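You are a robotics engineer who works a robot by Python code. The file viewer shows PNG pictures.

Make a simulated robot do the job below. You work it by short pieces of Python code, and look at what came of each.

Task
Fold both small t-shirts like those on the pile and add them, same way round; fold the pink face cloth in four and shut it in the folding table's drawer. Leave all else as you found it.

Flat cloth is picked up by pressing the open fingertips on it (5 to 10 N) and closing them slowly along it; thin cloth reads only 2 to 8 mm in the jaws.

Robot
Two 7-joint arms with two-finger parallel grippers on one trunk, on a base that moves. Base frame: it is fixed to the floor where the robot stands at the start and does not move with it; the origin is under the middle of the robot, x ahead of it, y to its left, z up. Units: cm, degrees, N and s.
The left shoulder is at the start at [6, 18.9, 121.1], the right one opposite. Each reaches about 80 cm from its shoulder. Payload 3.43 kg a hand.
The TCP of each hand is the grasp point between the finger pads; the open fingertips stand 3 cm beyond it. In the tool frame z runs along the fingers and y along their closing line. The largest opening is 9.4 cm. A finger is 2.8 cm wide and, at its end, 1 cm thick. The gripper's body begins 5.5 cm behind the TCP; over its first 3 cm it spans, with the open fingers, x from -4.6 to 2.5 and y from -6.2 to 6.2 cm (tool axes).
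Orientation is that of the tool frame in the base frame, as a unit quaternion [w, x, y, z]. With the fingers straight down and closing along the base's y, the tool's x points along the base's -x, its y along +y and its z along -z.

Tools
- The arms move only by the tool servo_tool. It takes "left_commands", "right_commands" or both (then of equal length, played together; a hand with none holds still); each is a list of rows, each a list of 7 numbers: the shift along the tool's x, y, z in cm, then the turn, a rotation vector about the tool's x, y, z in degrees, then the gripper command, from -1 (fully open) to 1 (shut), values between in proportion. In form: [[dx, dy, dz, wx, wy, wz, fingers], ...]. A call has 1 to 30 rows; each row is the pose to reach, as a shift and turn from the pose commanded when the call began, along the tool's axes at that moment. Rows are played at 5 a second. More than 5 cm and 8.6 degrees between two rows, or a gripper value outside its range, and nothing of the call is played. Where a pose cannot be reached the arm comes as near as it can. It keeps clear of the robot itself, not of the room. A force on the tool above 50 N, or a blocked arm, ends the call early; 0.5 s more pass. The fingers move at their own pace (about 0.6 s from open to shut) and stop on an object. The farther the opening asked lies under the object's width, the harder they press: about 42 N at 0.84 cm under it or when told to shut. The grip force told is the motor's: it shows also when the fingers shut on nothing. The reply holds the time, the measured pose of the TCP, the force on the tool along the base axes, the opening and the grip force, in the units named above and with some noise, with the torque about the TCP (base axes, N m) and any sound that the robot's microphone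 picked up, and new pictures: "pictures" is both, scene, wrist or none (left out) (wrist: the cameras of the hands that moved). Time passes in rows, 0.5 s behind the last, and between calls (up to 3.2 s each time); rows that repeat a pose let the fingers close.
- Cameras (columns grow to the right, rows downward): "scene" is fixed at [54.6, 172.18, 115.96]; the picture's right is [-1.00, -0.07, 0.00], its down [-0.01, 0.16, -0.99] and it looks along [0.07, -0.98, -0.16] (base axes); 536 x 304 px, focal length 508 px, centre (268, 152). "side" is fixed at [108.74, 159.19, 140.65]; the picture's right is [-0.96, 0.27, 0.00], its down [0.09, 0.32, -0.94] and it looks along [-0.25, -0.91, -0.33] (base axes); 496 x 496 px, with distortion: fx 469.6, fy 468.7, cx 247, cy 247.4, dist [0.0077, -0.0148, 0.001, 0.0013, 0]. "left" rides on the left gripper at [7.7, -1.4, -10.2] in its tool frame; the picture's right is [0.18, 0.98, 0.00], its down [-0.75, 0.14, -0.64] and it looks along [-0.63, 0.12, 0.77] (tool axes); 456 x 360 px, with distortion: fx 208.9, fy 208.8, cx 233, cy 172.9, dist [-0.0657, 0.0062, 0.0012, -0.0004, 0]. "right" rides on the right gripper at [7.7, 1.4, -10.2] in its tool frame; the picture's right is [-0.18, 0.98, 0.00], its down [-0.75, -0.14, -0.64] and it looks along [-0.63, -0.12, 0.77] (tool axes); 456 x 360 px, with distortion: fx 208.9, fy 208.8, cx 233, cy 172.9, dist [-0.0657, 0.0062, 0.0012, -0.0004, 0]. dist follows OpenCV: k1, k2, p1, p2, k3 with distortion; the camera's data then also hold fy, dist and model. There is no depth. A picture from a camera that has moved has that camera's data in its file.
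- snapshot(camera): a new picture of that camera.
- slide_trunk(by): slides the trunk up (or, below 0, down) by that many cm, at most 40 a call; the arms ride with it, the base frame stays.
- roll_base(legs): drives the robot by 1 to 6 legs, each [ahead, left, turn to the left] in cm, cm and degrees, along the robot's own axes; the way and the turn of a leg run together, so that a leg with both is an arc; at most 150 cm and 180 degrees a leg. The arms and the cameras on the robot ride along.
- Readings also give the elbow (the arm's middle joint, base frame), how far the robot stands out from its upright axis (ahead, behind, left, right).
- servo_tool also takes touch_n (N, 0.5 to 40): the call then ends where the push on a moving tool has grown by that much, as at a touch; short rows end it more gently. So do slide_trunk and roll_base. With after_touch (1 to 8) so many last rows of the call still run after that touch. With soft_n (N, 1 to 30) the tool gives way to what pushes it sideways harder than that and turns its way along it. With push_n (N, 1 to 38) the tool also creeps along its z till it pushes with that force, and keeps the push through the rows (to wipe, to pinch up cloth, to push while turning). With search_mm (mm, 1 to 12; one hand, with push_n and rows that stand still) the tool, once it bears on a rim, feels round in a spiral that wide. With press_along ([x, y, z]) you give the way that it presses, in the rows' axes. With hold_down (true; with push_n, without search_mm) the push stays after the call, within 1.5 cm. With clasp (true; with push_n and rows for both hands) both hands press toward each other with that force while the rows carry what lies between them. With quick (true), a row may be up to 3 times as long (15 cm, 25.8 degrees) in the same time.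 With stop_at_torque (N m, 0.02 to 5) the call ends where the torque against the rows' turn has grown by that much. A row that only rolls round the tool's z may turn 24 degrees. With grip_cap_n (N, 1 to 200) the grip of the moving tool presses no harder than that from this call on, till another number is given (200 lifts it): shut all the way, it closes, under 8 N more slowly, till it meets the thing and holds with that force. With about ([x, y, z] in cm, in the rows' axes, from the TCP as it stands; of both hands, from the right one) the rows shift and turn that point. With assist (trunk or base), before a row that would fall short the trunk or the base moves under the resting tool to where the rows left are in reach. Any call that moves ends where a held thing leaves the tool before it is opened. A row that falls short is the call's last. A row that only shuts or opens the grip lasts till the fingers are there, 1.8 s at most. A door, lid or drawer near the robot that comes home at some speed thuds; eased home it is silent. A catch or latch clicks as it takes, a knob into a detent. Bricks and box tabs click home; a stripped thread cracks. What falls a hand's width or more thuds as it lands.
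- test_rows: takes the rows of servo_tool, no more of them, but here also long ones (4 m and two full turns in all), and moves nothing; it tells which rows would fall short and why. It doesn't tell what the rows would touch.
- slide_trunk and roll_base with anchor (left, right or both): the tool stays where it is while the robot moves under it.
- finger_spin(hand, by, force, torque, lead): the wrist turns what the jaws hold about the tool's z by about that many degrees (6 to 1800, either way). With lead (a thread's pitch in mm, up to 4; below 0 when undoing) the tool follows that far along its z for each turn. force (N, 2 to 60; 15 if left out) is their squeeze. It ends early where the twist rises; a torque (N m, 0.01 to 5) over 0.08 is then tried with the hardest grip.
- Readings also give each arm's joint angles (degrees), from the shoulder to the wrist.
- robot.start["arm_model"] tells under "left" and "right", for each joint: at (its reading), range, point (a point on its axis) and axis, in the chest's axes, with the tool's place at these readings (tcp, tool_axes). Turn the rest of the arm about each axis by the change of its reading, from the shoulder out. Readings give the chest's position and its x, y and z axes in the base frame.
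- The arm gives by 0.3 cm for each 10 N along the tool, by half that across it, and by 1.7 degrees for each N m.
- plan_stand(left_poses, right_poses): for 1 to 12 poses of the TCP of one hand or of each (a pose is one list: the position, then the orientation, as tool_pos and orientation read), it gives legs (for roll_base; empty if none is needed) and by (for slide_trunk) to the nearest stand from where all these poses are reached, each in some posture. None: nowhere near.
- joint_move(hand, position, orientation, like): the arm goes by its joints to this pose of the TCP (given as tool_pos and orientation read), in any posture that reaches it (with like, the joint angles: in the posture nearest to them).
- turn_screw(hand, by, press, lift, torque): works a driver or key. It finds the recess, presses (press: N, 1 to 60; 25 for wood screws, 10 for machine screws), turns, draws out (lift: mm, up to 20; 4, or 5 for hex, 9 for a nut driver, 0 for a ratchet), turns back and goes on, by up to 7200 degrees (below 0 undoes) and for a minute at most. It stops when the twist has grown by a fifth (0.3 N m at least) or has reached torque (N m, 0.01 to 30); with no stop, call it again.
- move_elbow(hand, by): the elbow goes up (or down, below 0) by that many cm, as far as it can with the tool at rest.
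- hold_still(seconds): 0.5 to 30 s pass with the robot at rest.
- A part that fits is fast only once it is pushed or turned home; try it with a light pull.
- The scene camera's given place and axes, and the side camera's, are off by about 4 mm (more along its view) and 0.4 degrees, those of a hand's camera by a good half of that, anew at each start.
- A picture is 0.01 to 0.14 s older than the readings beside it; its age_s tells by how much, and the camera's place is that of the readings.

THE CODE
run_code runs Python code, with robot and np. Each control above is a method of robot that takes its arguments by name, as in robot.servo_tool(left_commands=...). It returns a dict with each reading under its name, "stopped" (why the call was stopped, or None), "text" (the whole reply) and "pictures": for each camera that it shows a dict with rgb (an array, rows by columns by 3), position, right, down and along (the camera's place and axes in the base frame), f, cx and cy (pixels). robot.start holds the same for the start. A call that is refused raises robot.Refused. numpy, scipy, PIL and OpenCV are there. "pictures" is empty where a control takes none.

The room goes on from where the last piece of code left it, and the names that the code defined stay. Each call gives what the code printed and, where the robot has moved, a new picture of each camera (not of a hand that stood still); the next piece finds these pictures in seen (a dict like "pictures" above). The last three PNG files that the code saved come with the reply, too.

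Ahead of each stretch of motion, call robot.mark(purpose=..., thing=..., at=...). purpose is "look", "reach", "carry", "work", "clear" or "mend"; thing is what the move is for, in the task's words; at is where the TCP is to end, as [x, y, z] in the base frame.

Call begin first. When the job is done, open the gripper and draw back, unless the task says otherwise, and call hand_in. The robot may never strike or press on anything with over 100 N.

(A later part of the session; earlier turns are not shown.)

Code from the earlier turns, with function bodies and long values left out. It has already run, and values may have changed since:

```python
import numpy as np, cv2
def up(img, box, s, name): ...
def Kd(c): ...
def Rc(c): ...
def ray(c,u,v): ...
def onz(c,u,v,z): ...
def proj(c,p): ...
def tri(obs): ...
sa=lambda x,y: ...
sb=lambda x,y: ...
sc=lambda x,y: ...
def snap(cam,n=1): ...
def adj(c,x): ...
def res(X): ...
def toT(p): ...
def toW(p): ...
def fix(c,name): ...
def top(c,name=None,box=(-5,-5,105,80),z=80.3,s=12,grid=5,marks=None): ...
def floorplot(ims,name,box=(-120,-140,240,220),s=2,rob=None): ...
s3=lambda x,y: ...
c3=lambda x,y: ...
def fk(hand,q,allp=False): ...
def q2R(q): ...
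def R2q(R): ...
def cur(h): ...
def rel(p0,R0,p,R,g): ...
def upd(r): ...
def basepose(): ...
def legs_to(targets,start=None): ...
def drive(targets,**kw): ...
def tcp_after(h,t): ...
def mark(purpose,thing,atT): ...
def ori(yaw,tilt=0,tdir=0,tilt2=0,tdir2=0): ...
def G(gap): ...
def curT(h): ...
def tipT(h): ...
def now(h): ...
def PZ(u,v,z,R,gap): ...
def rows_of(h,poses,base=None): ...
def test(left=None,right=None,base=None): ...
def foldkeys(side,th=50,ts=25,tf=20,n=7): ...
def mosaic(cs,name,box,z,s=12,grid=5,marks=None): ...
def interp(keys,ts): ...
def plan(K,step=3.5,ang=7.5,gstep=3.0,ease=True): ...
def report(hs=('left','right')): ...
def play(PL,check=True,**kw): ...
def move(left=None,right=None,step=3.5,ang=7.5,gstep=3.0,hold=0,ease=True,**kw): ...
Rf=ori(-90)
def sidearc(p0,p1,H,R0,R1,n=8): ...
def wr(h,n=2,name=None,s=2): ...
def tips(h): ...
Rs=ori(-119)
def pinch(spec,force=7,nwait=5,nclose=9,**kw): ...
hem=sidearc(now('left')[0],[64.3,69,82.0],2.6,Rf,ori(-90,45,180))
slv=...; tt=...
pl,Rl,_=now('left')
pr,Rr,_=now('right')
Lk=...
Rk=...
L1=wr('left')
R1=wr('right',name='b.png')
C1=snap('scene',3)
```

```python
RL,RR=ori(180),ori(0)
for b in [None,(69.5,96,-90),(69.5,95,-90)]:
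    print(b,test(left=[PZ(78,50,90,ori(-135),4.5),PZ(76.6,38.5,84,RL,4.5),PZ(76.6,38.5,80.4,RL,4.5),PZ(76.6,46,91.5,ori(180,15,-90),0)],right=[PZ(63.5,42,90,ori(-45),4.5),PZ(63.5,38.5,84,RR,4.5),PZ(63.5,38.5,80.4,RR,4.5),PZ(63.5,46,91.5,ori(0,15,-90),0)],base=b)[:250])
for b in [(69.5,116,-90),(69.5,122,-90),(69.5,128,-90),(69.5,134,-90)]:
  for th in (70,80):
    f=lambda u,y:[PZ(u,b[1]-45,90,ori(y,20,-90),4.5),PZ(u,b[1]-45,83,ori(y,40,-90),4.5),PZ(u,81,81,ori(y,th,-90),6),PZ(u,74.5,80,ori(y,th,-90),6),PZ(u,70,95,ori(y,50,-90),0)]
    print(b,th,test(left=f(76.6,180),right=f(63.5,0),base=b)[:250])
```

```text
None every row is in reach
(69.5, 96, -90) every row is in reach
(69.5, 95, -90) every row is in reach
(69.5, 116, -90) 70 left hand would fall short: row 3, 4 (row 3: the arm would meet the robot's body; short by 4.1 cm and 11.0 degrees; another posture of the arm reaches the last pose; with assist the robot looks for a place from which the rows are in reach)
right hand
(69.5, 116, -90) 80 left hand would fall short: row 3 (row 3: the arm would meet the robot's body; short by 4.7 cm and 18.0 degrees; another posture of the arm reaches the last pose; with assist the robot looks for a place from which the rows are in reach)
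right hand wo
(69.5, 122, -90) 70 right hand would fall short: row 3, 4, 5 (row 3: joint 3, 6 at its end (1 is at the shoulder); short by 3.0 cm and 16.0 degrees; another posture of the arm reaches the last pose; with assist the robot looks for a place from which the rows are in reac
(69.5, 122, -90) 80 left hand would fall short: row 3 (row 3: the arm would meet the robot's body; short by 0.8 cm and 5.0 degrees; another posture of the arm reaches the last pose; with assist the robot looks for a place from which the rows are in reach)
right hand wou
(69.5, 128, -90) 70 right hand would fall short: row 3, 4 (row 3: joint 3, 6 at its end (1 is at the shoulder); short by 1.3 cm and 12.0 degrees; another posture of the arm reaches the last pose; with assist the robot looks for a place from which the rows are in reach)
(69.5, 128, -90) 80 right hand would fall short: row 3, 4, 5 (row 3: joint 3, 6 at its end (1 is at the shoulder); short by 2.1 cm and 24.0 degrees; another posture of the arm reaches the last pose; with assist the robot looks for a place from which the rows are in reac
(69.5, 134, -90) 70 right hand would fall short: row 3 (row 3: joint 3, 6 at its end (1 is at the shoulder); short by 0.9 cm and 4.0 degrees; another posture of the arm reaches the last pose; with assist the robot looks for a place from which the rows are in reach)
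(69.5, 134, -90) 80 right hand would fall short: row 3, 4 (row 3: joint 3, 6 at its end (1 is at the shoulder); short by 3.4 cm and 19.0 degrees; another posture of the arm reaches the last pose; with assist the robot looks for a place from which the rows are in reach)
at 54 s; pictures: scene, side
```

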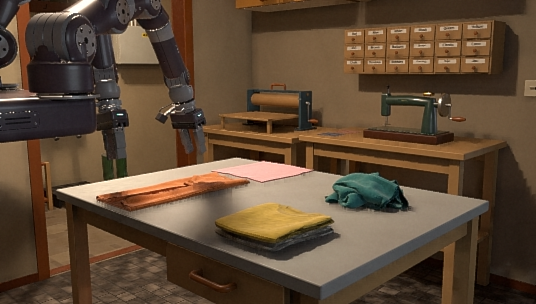

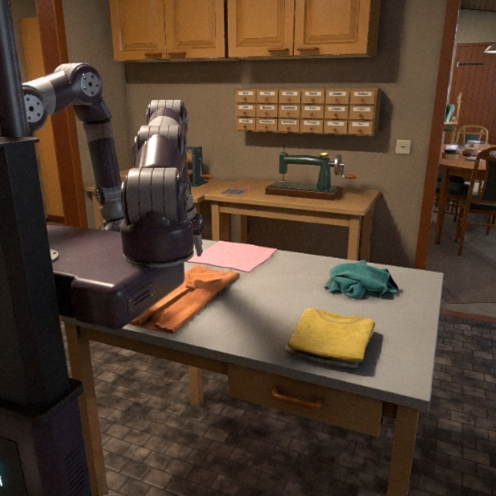

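```python
def shoulder(h,b=None):
    b=basepose() if b is None else b;a=np.radians(b[2]);s=1 if h=='left' else -1
    return np.array([b[0]+5.9*np.cos(a)-s*18.9*np.sin(a),b[1]+5.9*np.sin(a)+s*18.9*np.cos(a)])
def bearing(h,u,v,b=None):
    d=np.array([u,v])-shoulder(h,b);return float(np.degrees(np.arctan2(d[1],d[0])))
mark('reach','orange t-shirt',[70,66.7,83.8])
r=move(left=[PZ(72,66.5,85,Rf,8.5),PZ(70,66.7,81.3,Rf,9.2)],right=[PZ(66,43,90,ori(-45,8,-80),4.5),PZ(61,43,90,ori(-10),4.6)])
mark('work','orange t-shirt',[70,72.7,83.6])
p,R,g=now('left')
PL={'left':[(p-[0,0,.3],R,g)]*4+[(p+[0,6.0*a,-.3],R,g) for a in (0.06,.18,.34,.5,.66,.82,.94,1,1)]}
r=play(PL,check=False,push_n=5)
L1=wr('left',name='b.png');R1=wr('right');C1=snap('scene',3);up(C1['rgb'],(60,130,300,240),6,'c.png')
mosaic([L1,R1],'a.png',(50,22,88,84),80.7,s=17)
```

```text
["left joints allow a turn about the tool's z of: [200.0, -300.0]", "right joints allow a turn about the tool's z of: [240.0, -100.0]"]
  left tip [70.07 66.71 81.3 ] dir [ 0.  0. -1.] gap 9.18 grip 0.0 F [0.  0.1 0.1] q [-35, 47, 31, 102, 77, 0, -42]
  right tip [60.85 42.94 89.98] dir [ 0.    0.01 -1.  ] gap 4.42 grip 0.1 F [0.2 0.3 0.1] q [-12, 66, -4, 77, 0, 41, -68]
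["left joints allow a turn about the tool's z of: [360.0, -290.0]"]
  left tip [70.05 72.64 80.47] dir [ 0. -0. -1.] gap 9.18 grip 0.0 F [-0.1 -1.8  5.2] q [-43, 27, 65, 88, 79, 0, -37]
at 61 s; pictures: scene, right, left, side, b.png, c.png, a.png
```

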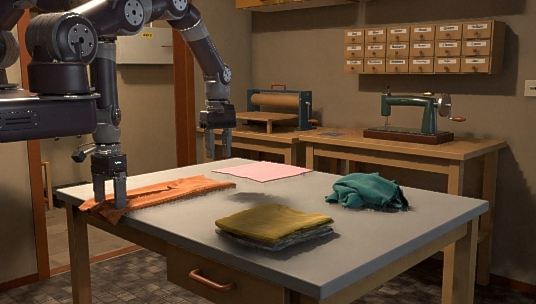

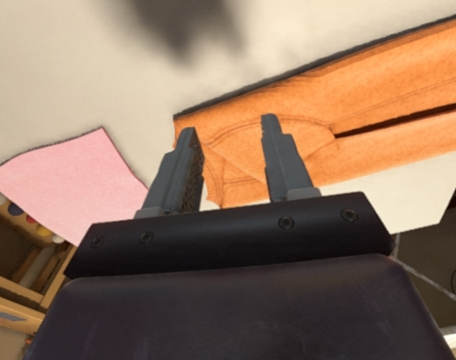

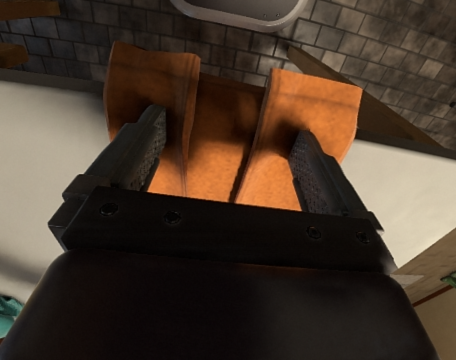

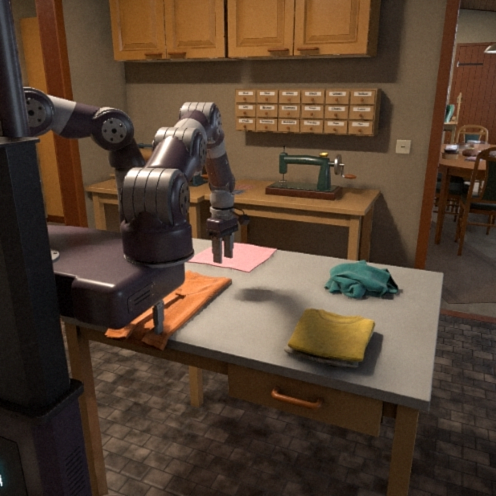

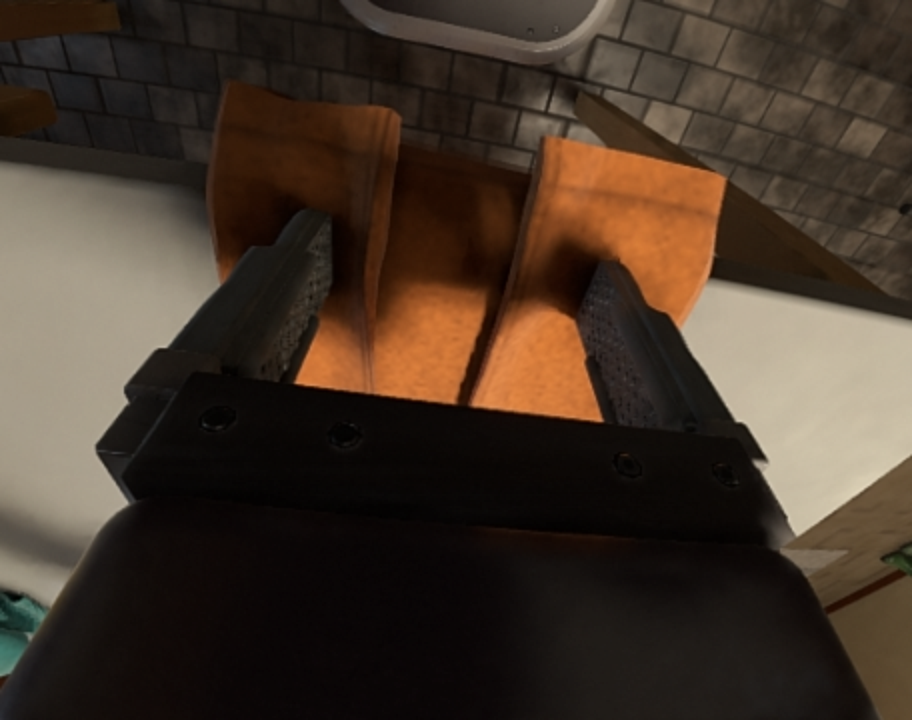

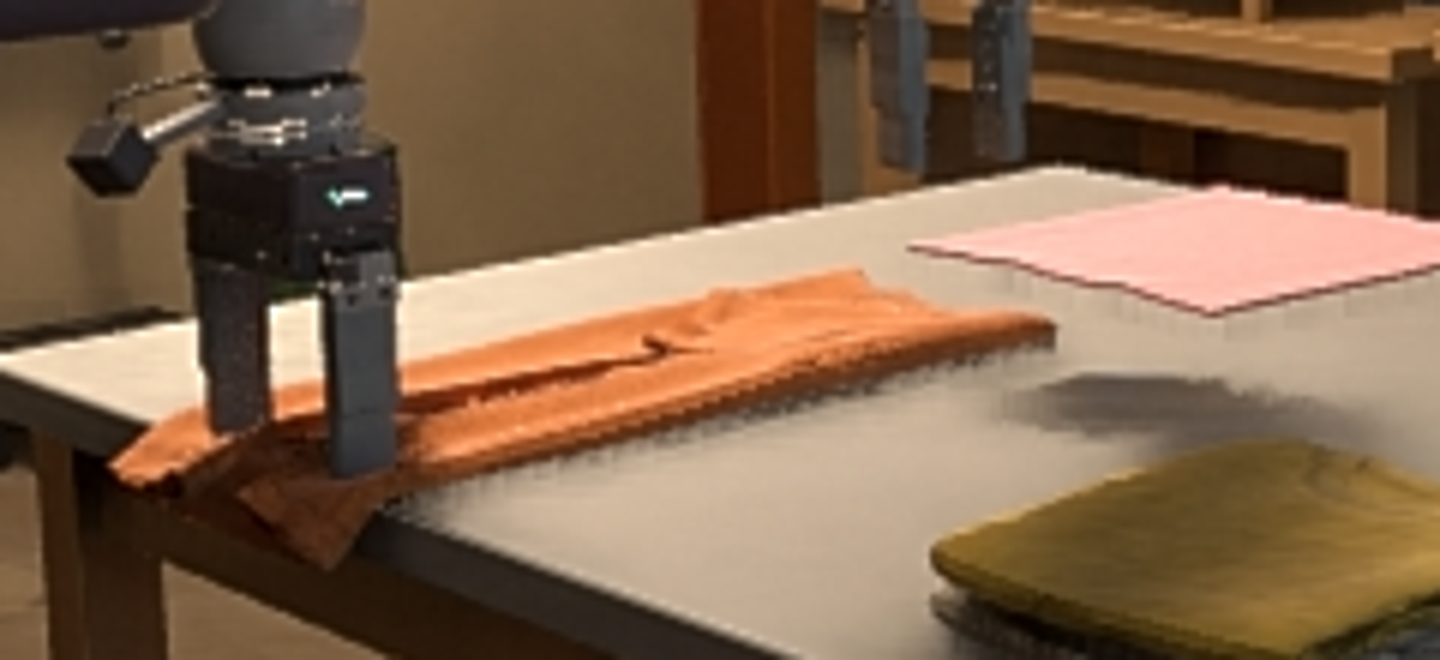

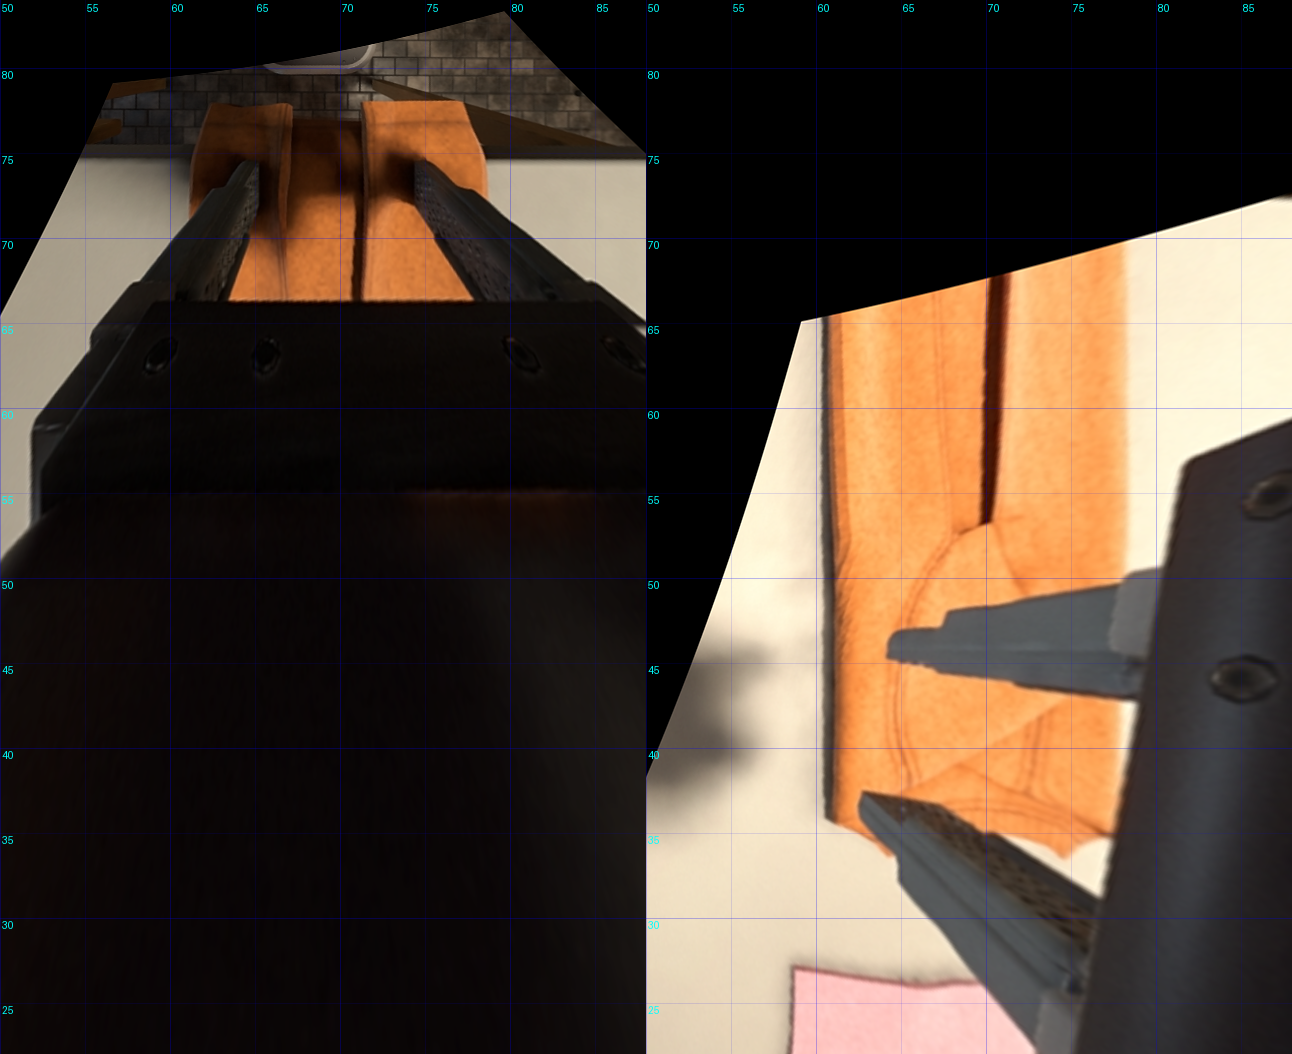

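```python
mark('reach','orange t-shirt',[76.6,38.5,83.8])
RL,RR=ori(180-6),ori(6)
r=move(left=[PZ(70.5,71.5,85,Rf,8),PZ(77,58,89,ori(-130),6),PZ(77.5,43,87,ori(-178),4.6),PZ(76.6,38.6,83,RL,4.4)],
       right=[PZ(61,42.5,89.5,ori(-8),4.6),PZ(61.5,41,88,ori(-3),4.6),PZ(62.5,39.5,86,ori(2),4.4),PZ(63.3,38.6,83,RR,4.4)])
L1=wr('left',name='b.png');R1=wr('right',name='c.png')
mosaic([L1,R1],'a.png',(56,28,84,52),80.8,s=26,marks=tips('left')+tips('right'))
```

```text
["left joints allow a turn about the tool's z of: [80.0, -250.0]", "right joints allow a turn about the tool's z of: [250.0, -90.0]"]
  left tip [76.57 38.65 82.8 ] dir [ 0.  0. -1.] gap 4.51 grip 0.1 F [-0.1 -0.1 -0.1] q [-12, 93, -19, 57, 0, 50, -84]
  right tip [63.39 38.59 82.97] dir [-0. -0. -1.] gap 4.42 grip 0.1 F [0.  0.3 0.1] q [-14, 84, -3, 49, 0, 50, -82]
at 66 s; pictures: scene, right, left, side, b.png, c.png, a.png
```

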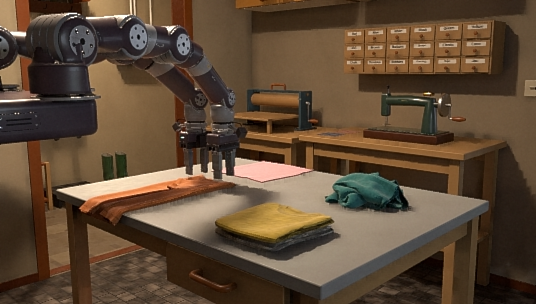

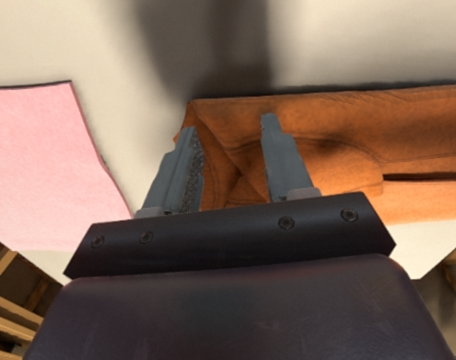

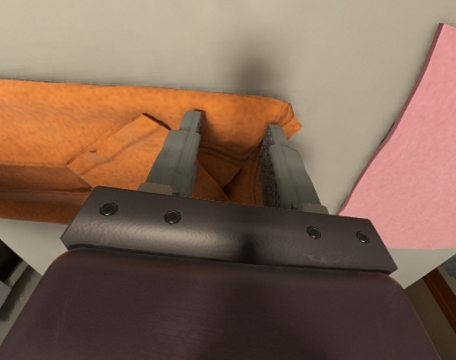

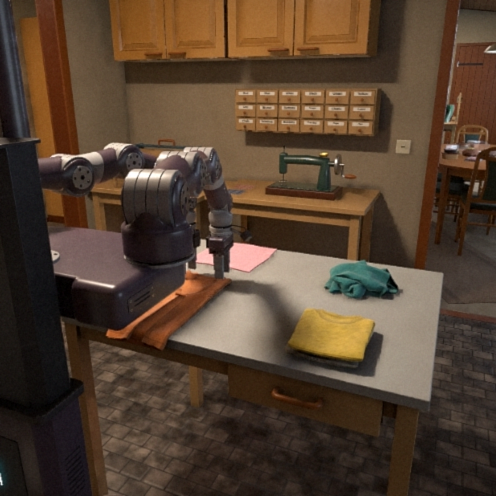

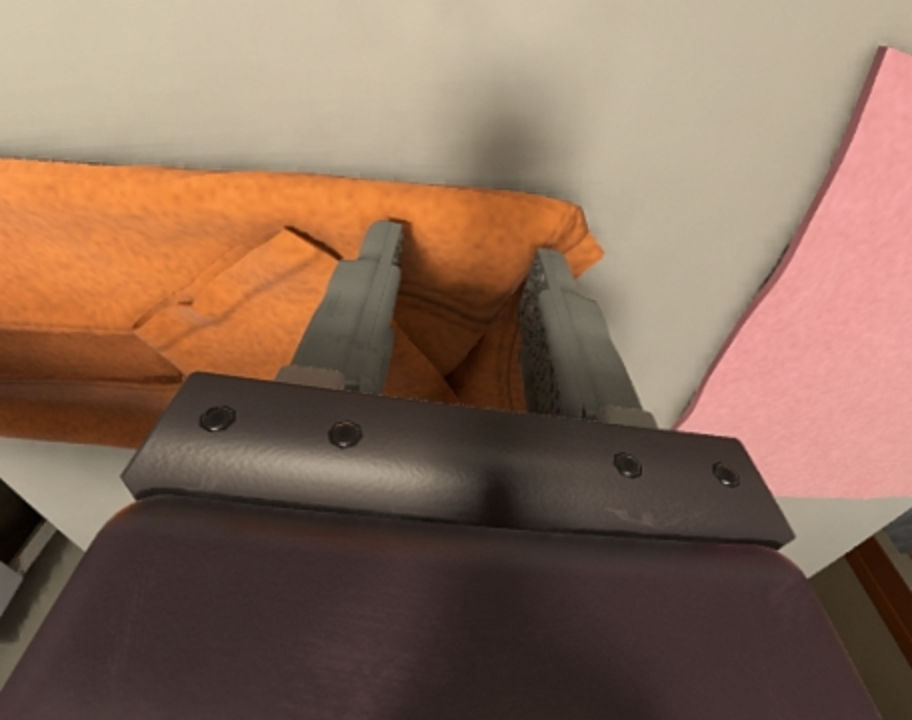

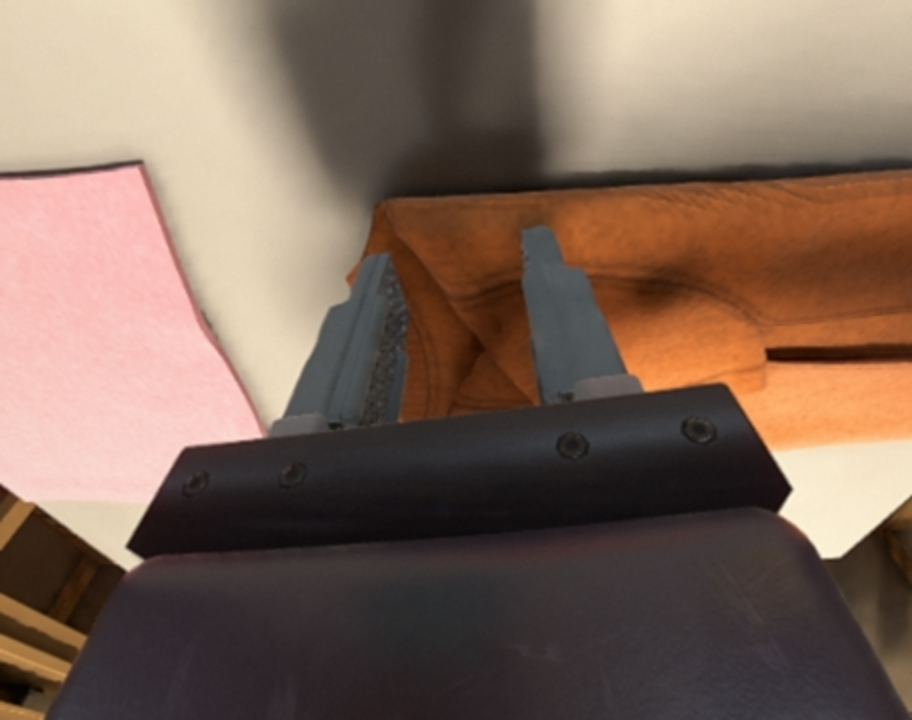

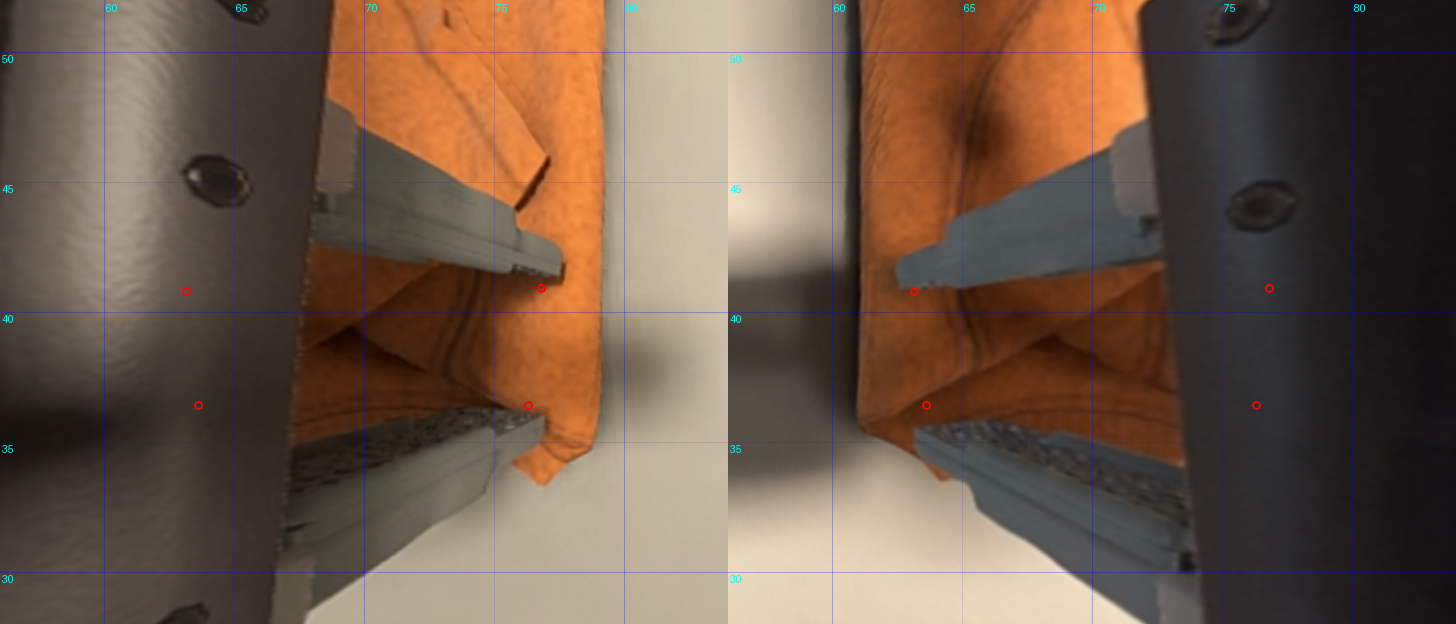

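```python
print(test(left=[PZ(76.8,37.7,80.4,RL,4.4)],right=[PZ(63.2,37.8,80.2,RR,4.4)]))
mark('work','orange t-shirt',[76.8,39.7,83.5])
r=move(left=[PZ(76.8,37.7,81.4,RL,4.4)],right=[PZ(63.2,37.8,81.2,RR,4.4)])
r=pinch({'left':([76.8,37.7,81.0],90,1),'right':([63.2,37.8,80.8],90,1)},force=8,nwait=4,nclose=8)
```

```text
every row is in reach
["left joints allow a turn about the tool's z of: [80.0, -250.0]", "right joints allow a turn about the tool's z of: [250.0, -90.0]"]
  left tip [76.72 37.67 81.47] dir [ 0. -0. -1.] gap 4.42 grip 0.0 F [-0.2 -0.3  0.1] q [-12, 97, -19, 49, 0, 52, -84]
  right tip [63.21 37.83 81.21] dir [ 0.  0. -1.] gap 4.42 grip 0.0 F [ 0.1 -0.   0. ] q [-13, 91, -5, 41, 0, 53, -82]
["left joints allow a turn about the tool's z of: [80.0, -250.0]", "right joints allow a turn about the tool's z of: [250.0, -90.0]"]
  left tip [77.01 39.55 80.51] dir [-0.   -0.01 -1.  ] gap 0.8 grip 12.2 F [-1.3 -2.7  7.2] q [-12, 93, -17, 60, 0, 44, -84]
  right tip [63.09 39.61 80.06] dir [ 0. -0. -1.] gap 0.26 grip 41.5 F [ 0.8 -1.4  9.8] q [-13, 86, -1, 48, 0, 46, -82]
at 71 s; pictures: scene, right, left, side
```

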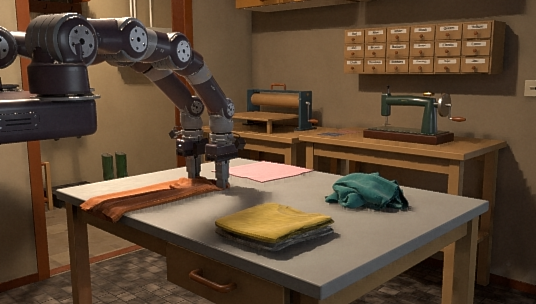

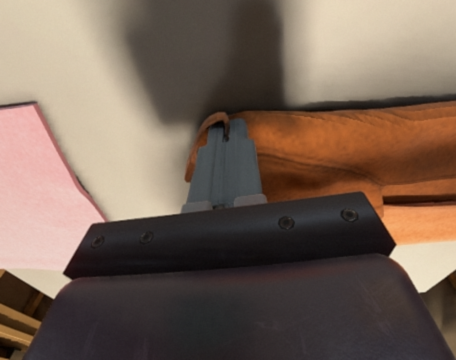

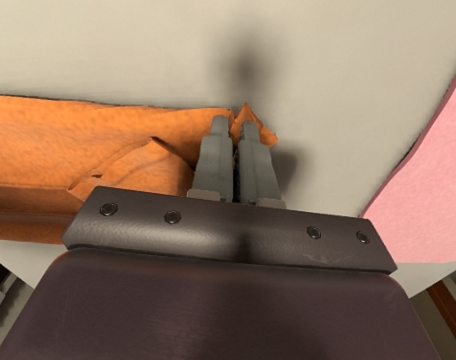

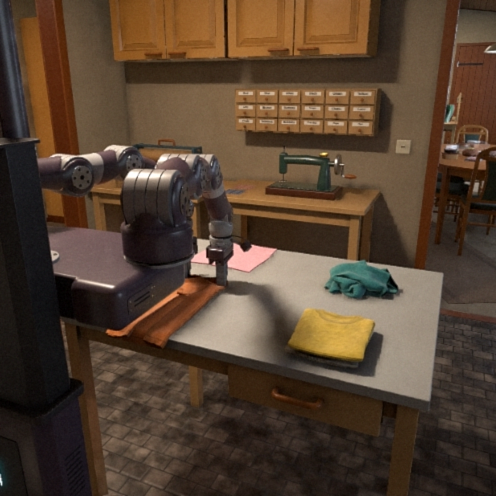

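```python
L1=wr('left',4);R1=wr('right',4)
up(R1['rgb'],(150,80,310,220),7,'a.png');up(L1['rgb'],(160,80,320,220),7,'b.png');S1=snap('side',4);up(S1['rgb'],(170,240,270,330),10,'c.png')
```

```text
at 71 s; pictures: a.png, b.png, c.png
```

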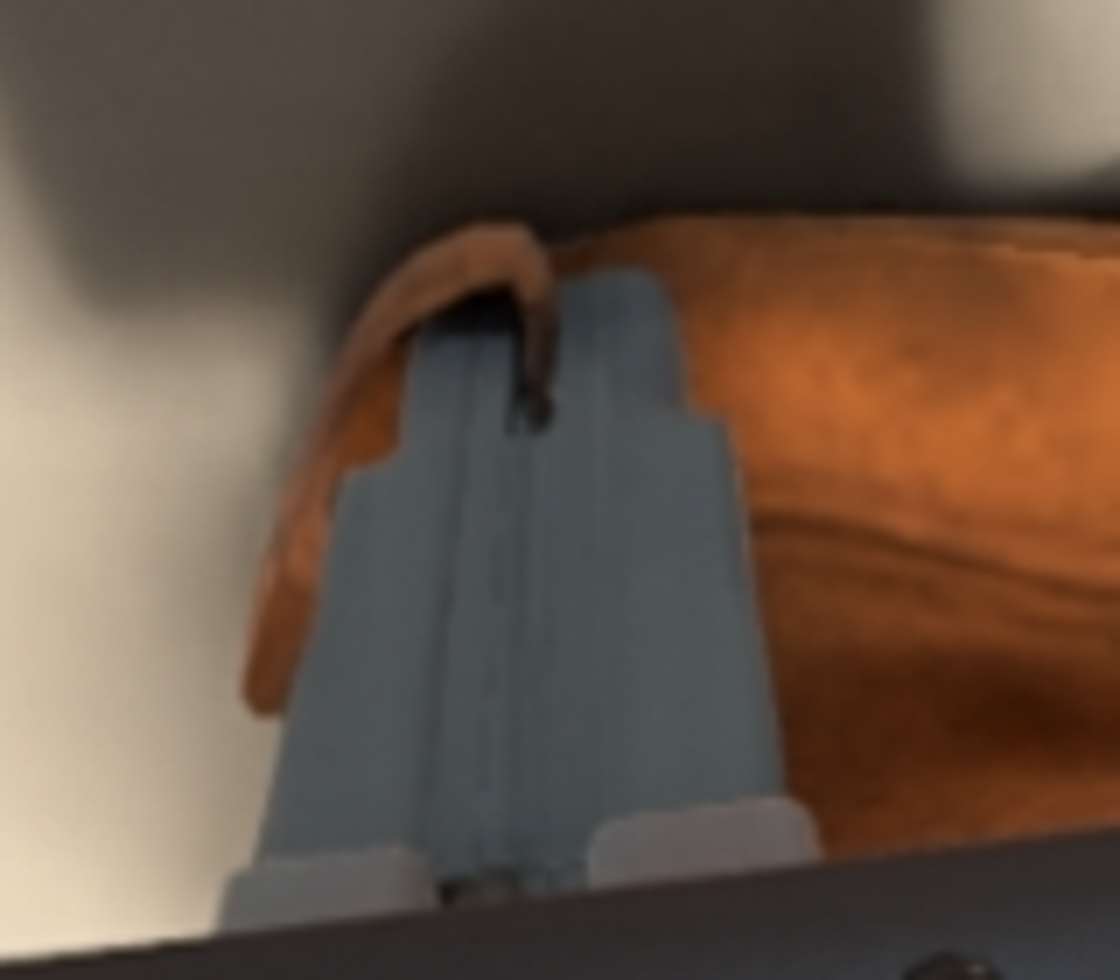

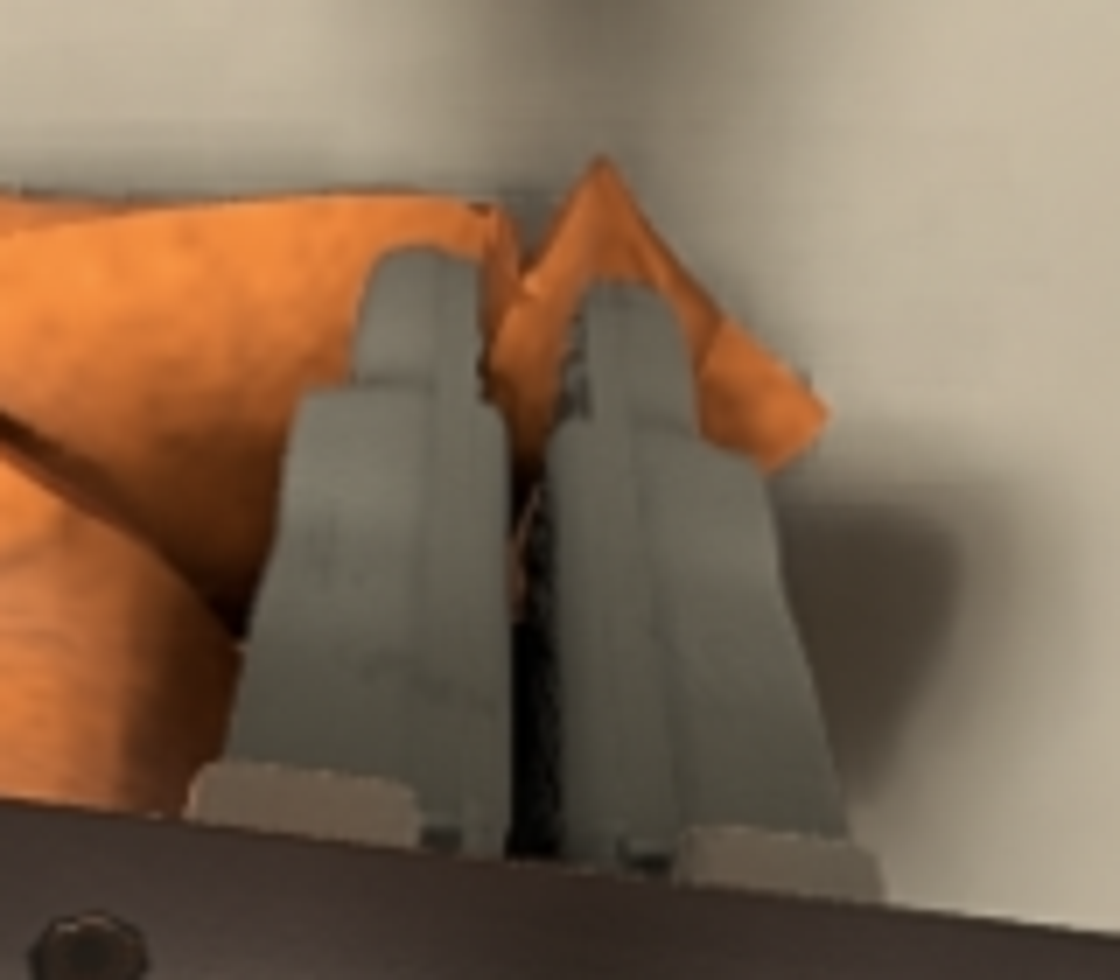

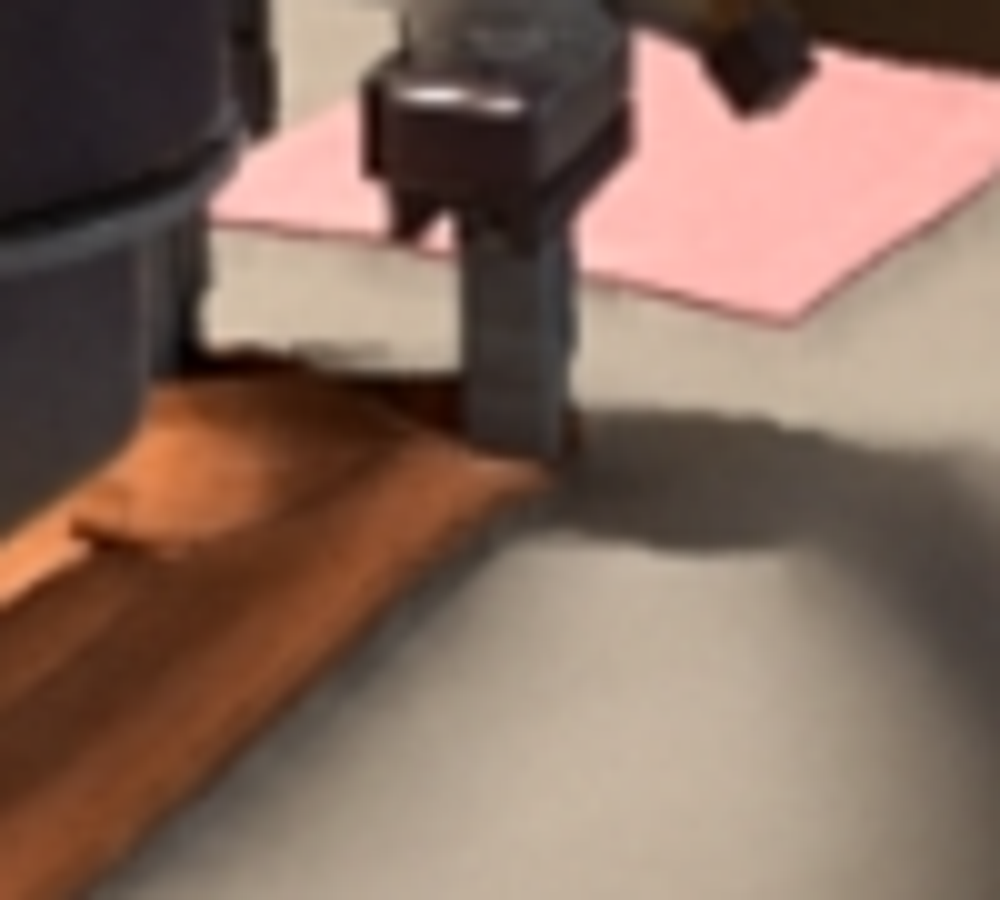

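```python
mark('work','orange t-shirt',[76.8,73,85.5])
pl=now('left')[0];pr=now('right')[0]
def both(v,z,t,g=0,du=0,b=None,ul=None,ur=None):
    ul=pl[0] if ul is None else ul;ur=pr[0] if ur is None else ur
    return PZ(ul+du,v,z,ori(174,t,bearing('left',ul,v,b)),g),PZ(ur-du,v,z-0.2,ori(6,t,bearing('right',ur,v,b)),g)
ks=[both(40.2,83.5,4),both(42.5,88,10),both(46.5,91.5,16)]
r=move(left=[k[0] for k in ks],right=[k[1] for k in ks],step=2.5)
C1=snap('scene',3);up(C1['rgb'],(60,110,300,240),6,'c.png')
```

```text
["left joints allow a turn about the tool's z of: [90.0, -260.0]", "right joints allow a turn about the tool's z of: [250.0, -90.0]"]
  left tip [76.98 46.6  91.1 ] dir [-0.06 -0.26 -0.96] gap 0.7 grip 8.4 F [-0.7 -0.3  0.2] q [-14, 57, -9, 111, -3, 6, -80]
  right tip [63.   46.68 90.93] dir [ 0.07 -0.26 -0.96] gap 0.26 grip 42.1 F [ 1.1  0.1 -0.4] q [-16, 44, 16, 95, 0, 8, -80]
at 74 s; pictures: scene, right, left, side, c.png
```

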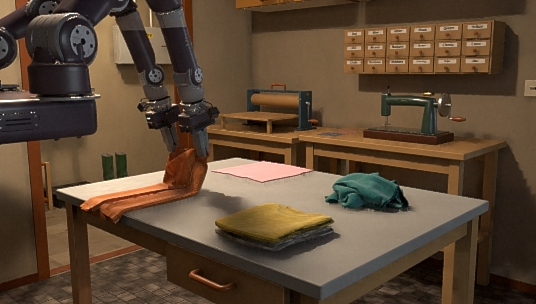

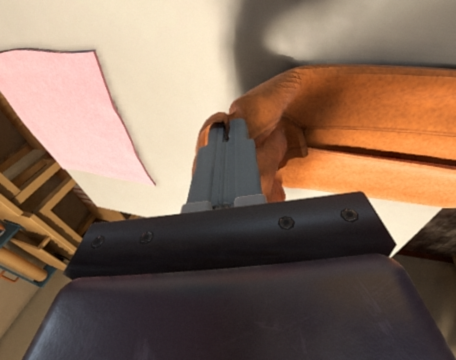

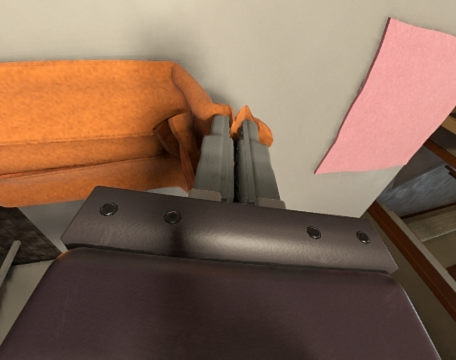

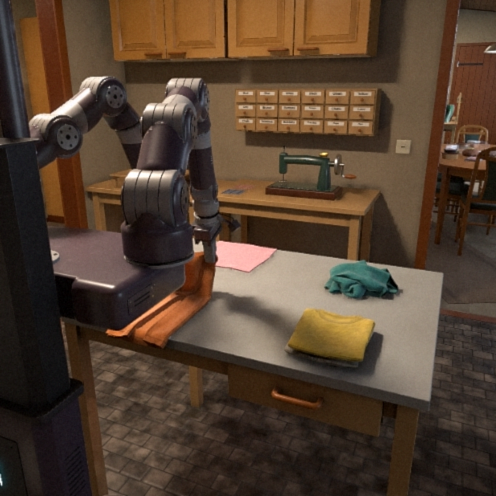

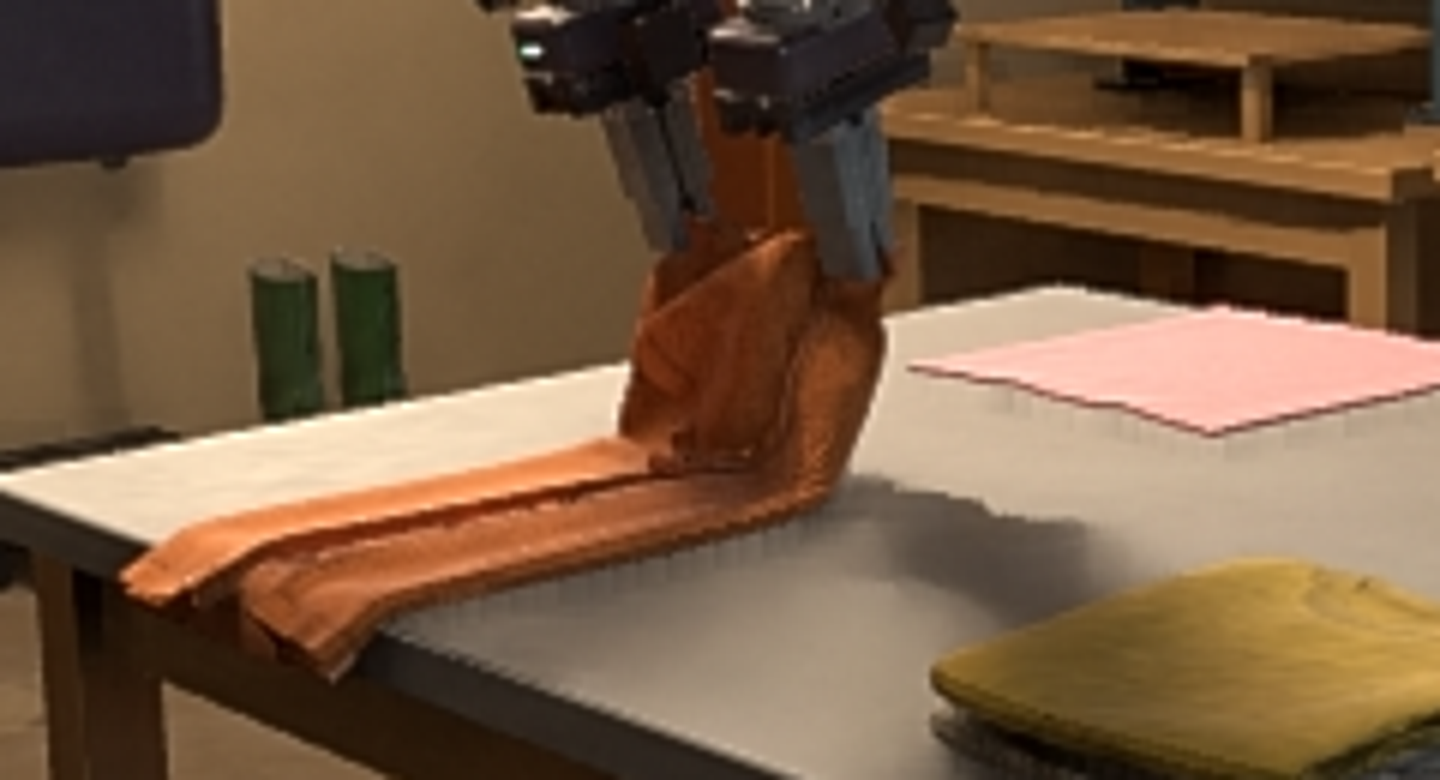

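```python
b=basepose()
r=drive([(b[0],b[1]+18,b[2])]);report()
ks=[both(67.5,88.5,26),both(69.6,85.5,35),both(70.4,83.6,42)]
r=move(left=[k[0] for k in ks],right=[k[1] for k in ks],step=2.0,hold=1)
C1=snap('scene',3);up(C1['rgb'],(40,130,280,260),6,'c.png');S1=snap('side',3);up(S1['rgb'],(80,240,280,380),6,'b.png')
L1=wr('left');R1=wr('right');mosaic([L1,R1],'a.png',(54,48,86,84),81,s=20)
```

```text
base [ 68.8 116.1 -89.7] None
  left tip [76.88 64.47 91.18] dir [-0.06 -0.26 -0.96] gap 0.7 grip 8.3 F [-0.8 -0.6  0.1] q [-14, 57, -9, 111, -3, 6, -80]
  right tip [62.89 64.56 90.99] dir [ 0.07 -0.26 -0.96] gap 0.26 grip 42.4 F [ 1.   0.3 -0.3] q [-16, 44, 16, 96, 0, 8, -80]
["left joints allow a turn about the tool's z of: [90.0, -250.0]", "right joints allow a turn about the tool's z of: [250.0, -90.0]"]
  left tip [76.96 70.29 83.55] dir [-0.17 -0.65 -0.74] gap 0.64 grip 5.8 F [-0.  -0.9  1.2] q [-16, 67, 8, 123, 0, -61, -81]
  right tip [63.11 70.23 83.35] dir [ 0.21 -0.63 -0.75] gap 0.26 grip 42.3 F [1.2 0.2 0. ] q [-18, 50, 38, 104, 0, -54, -78]
at 78 s; pictures: scene, right, left, side, c.png, b.png, a.png
```

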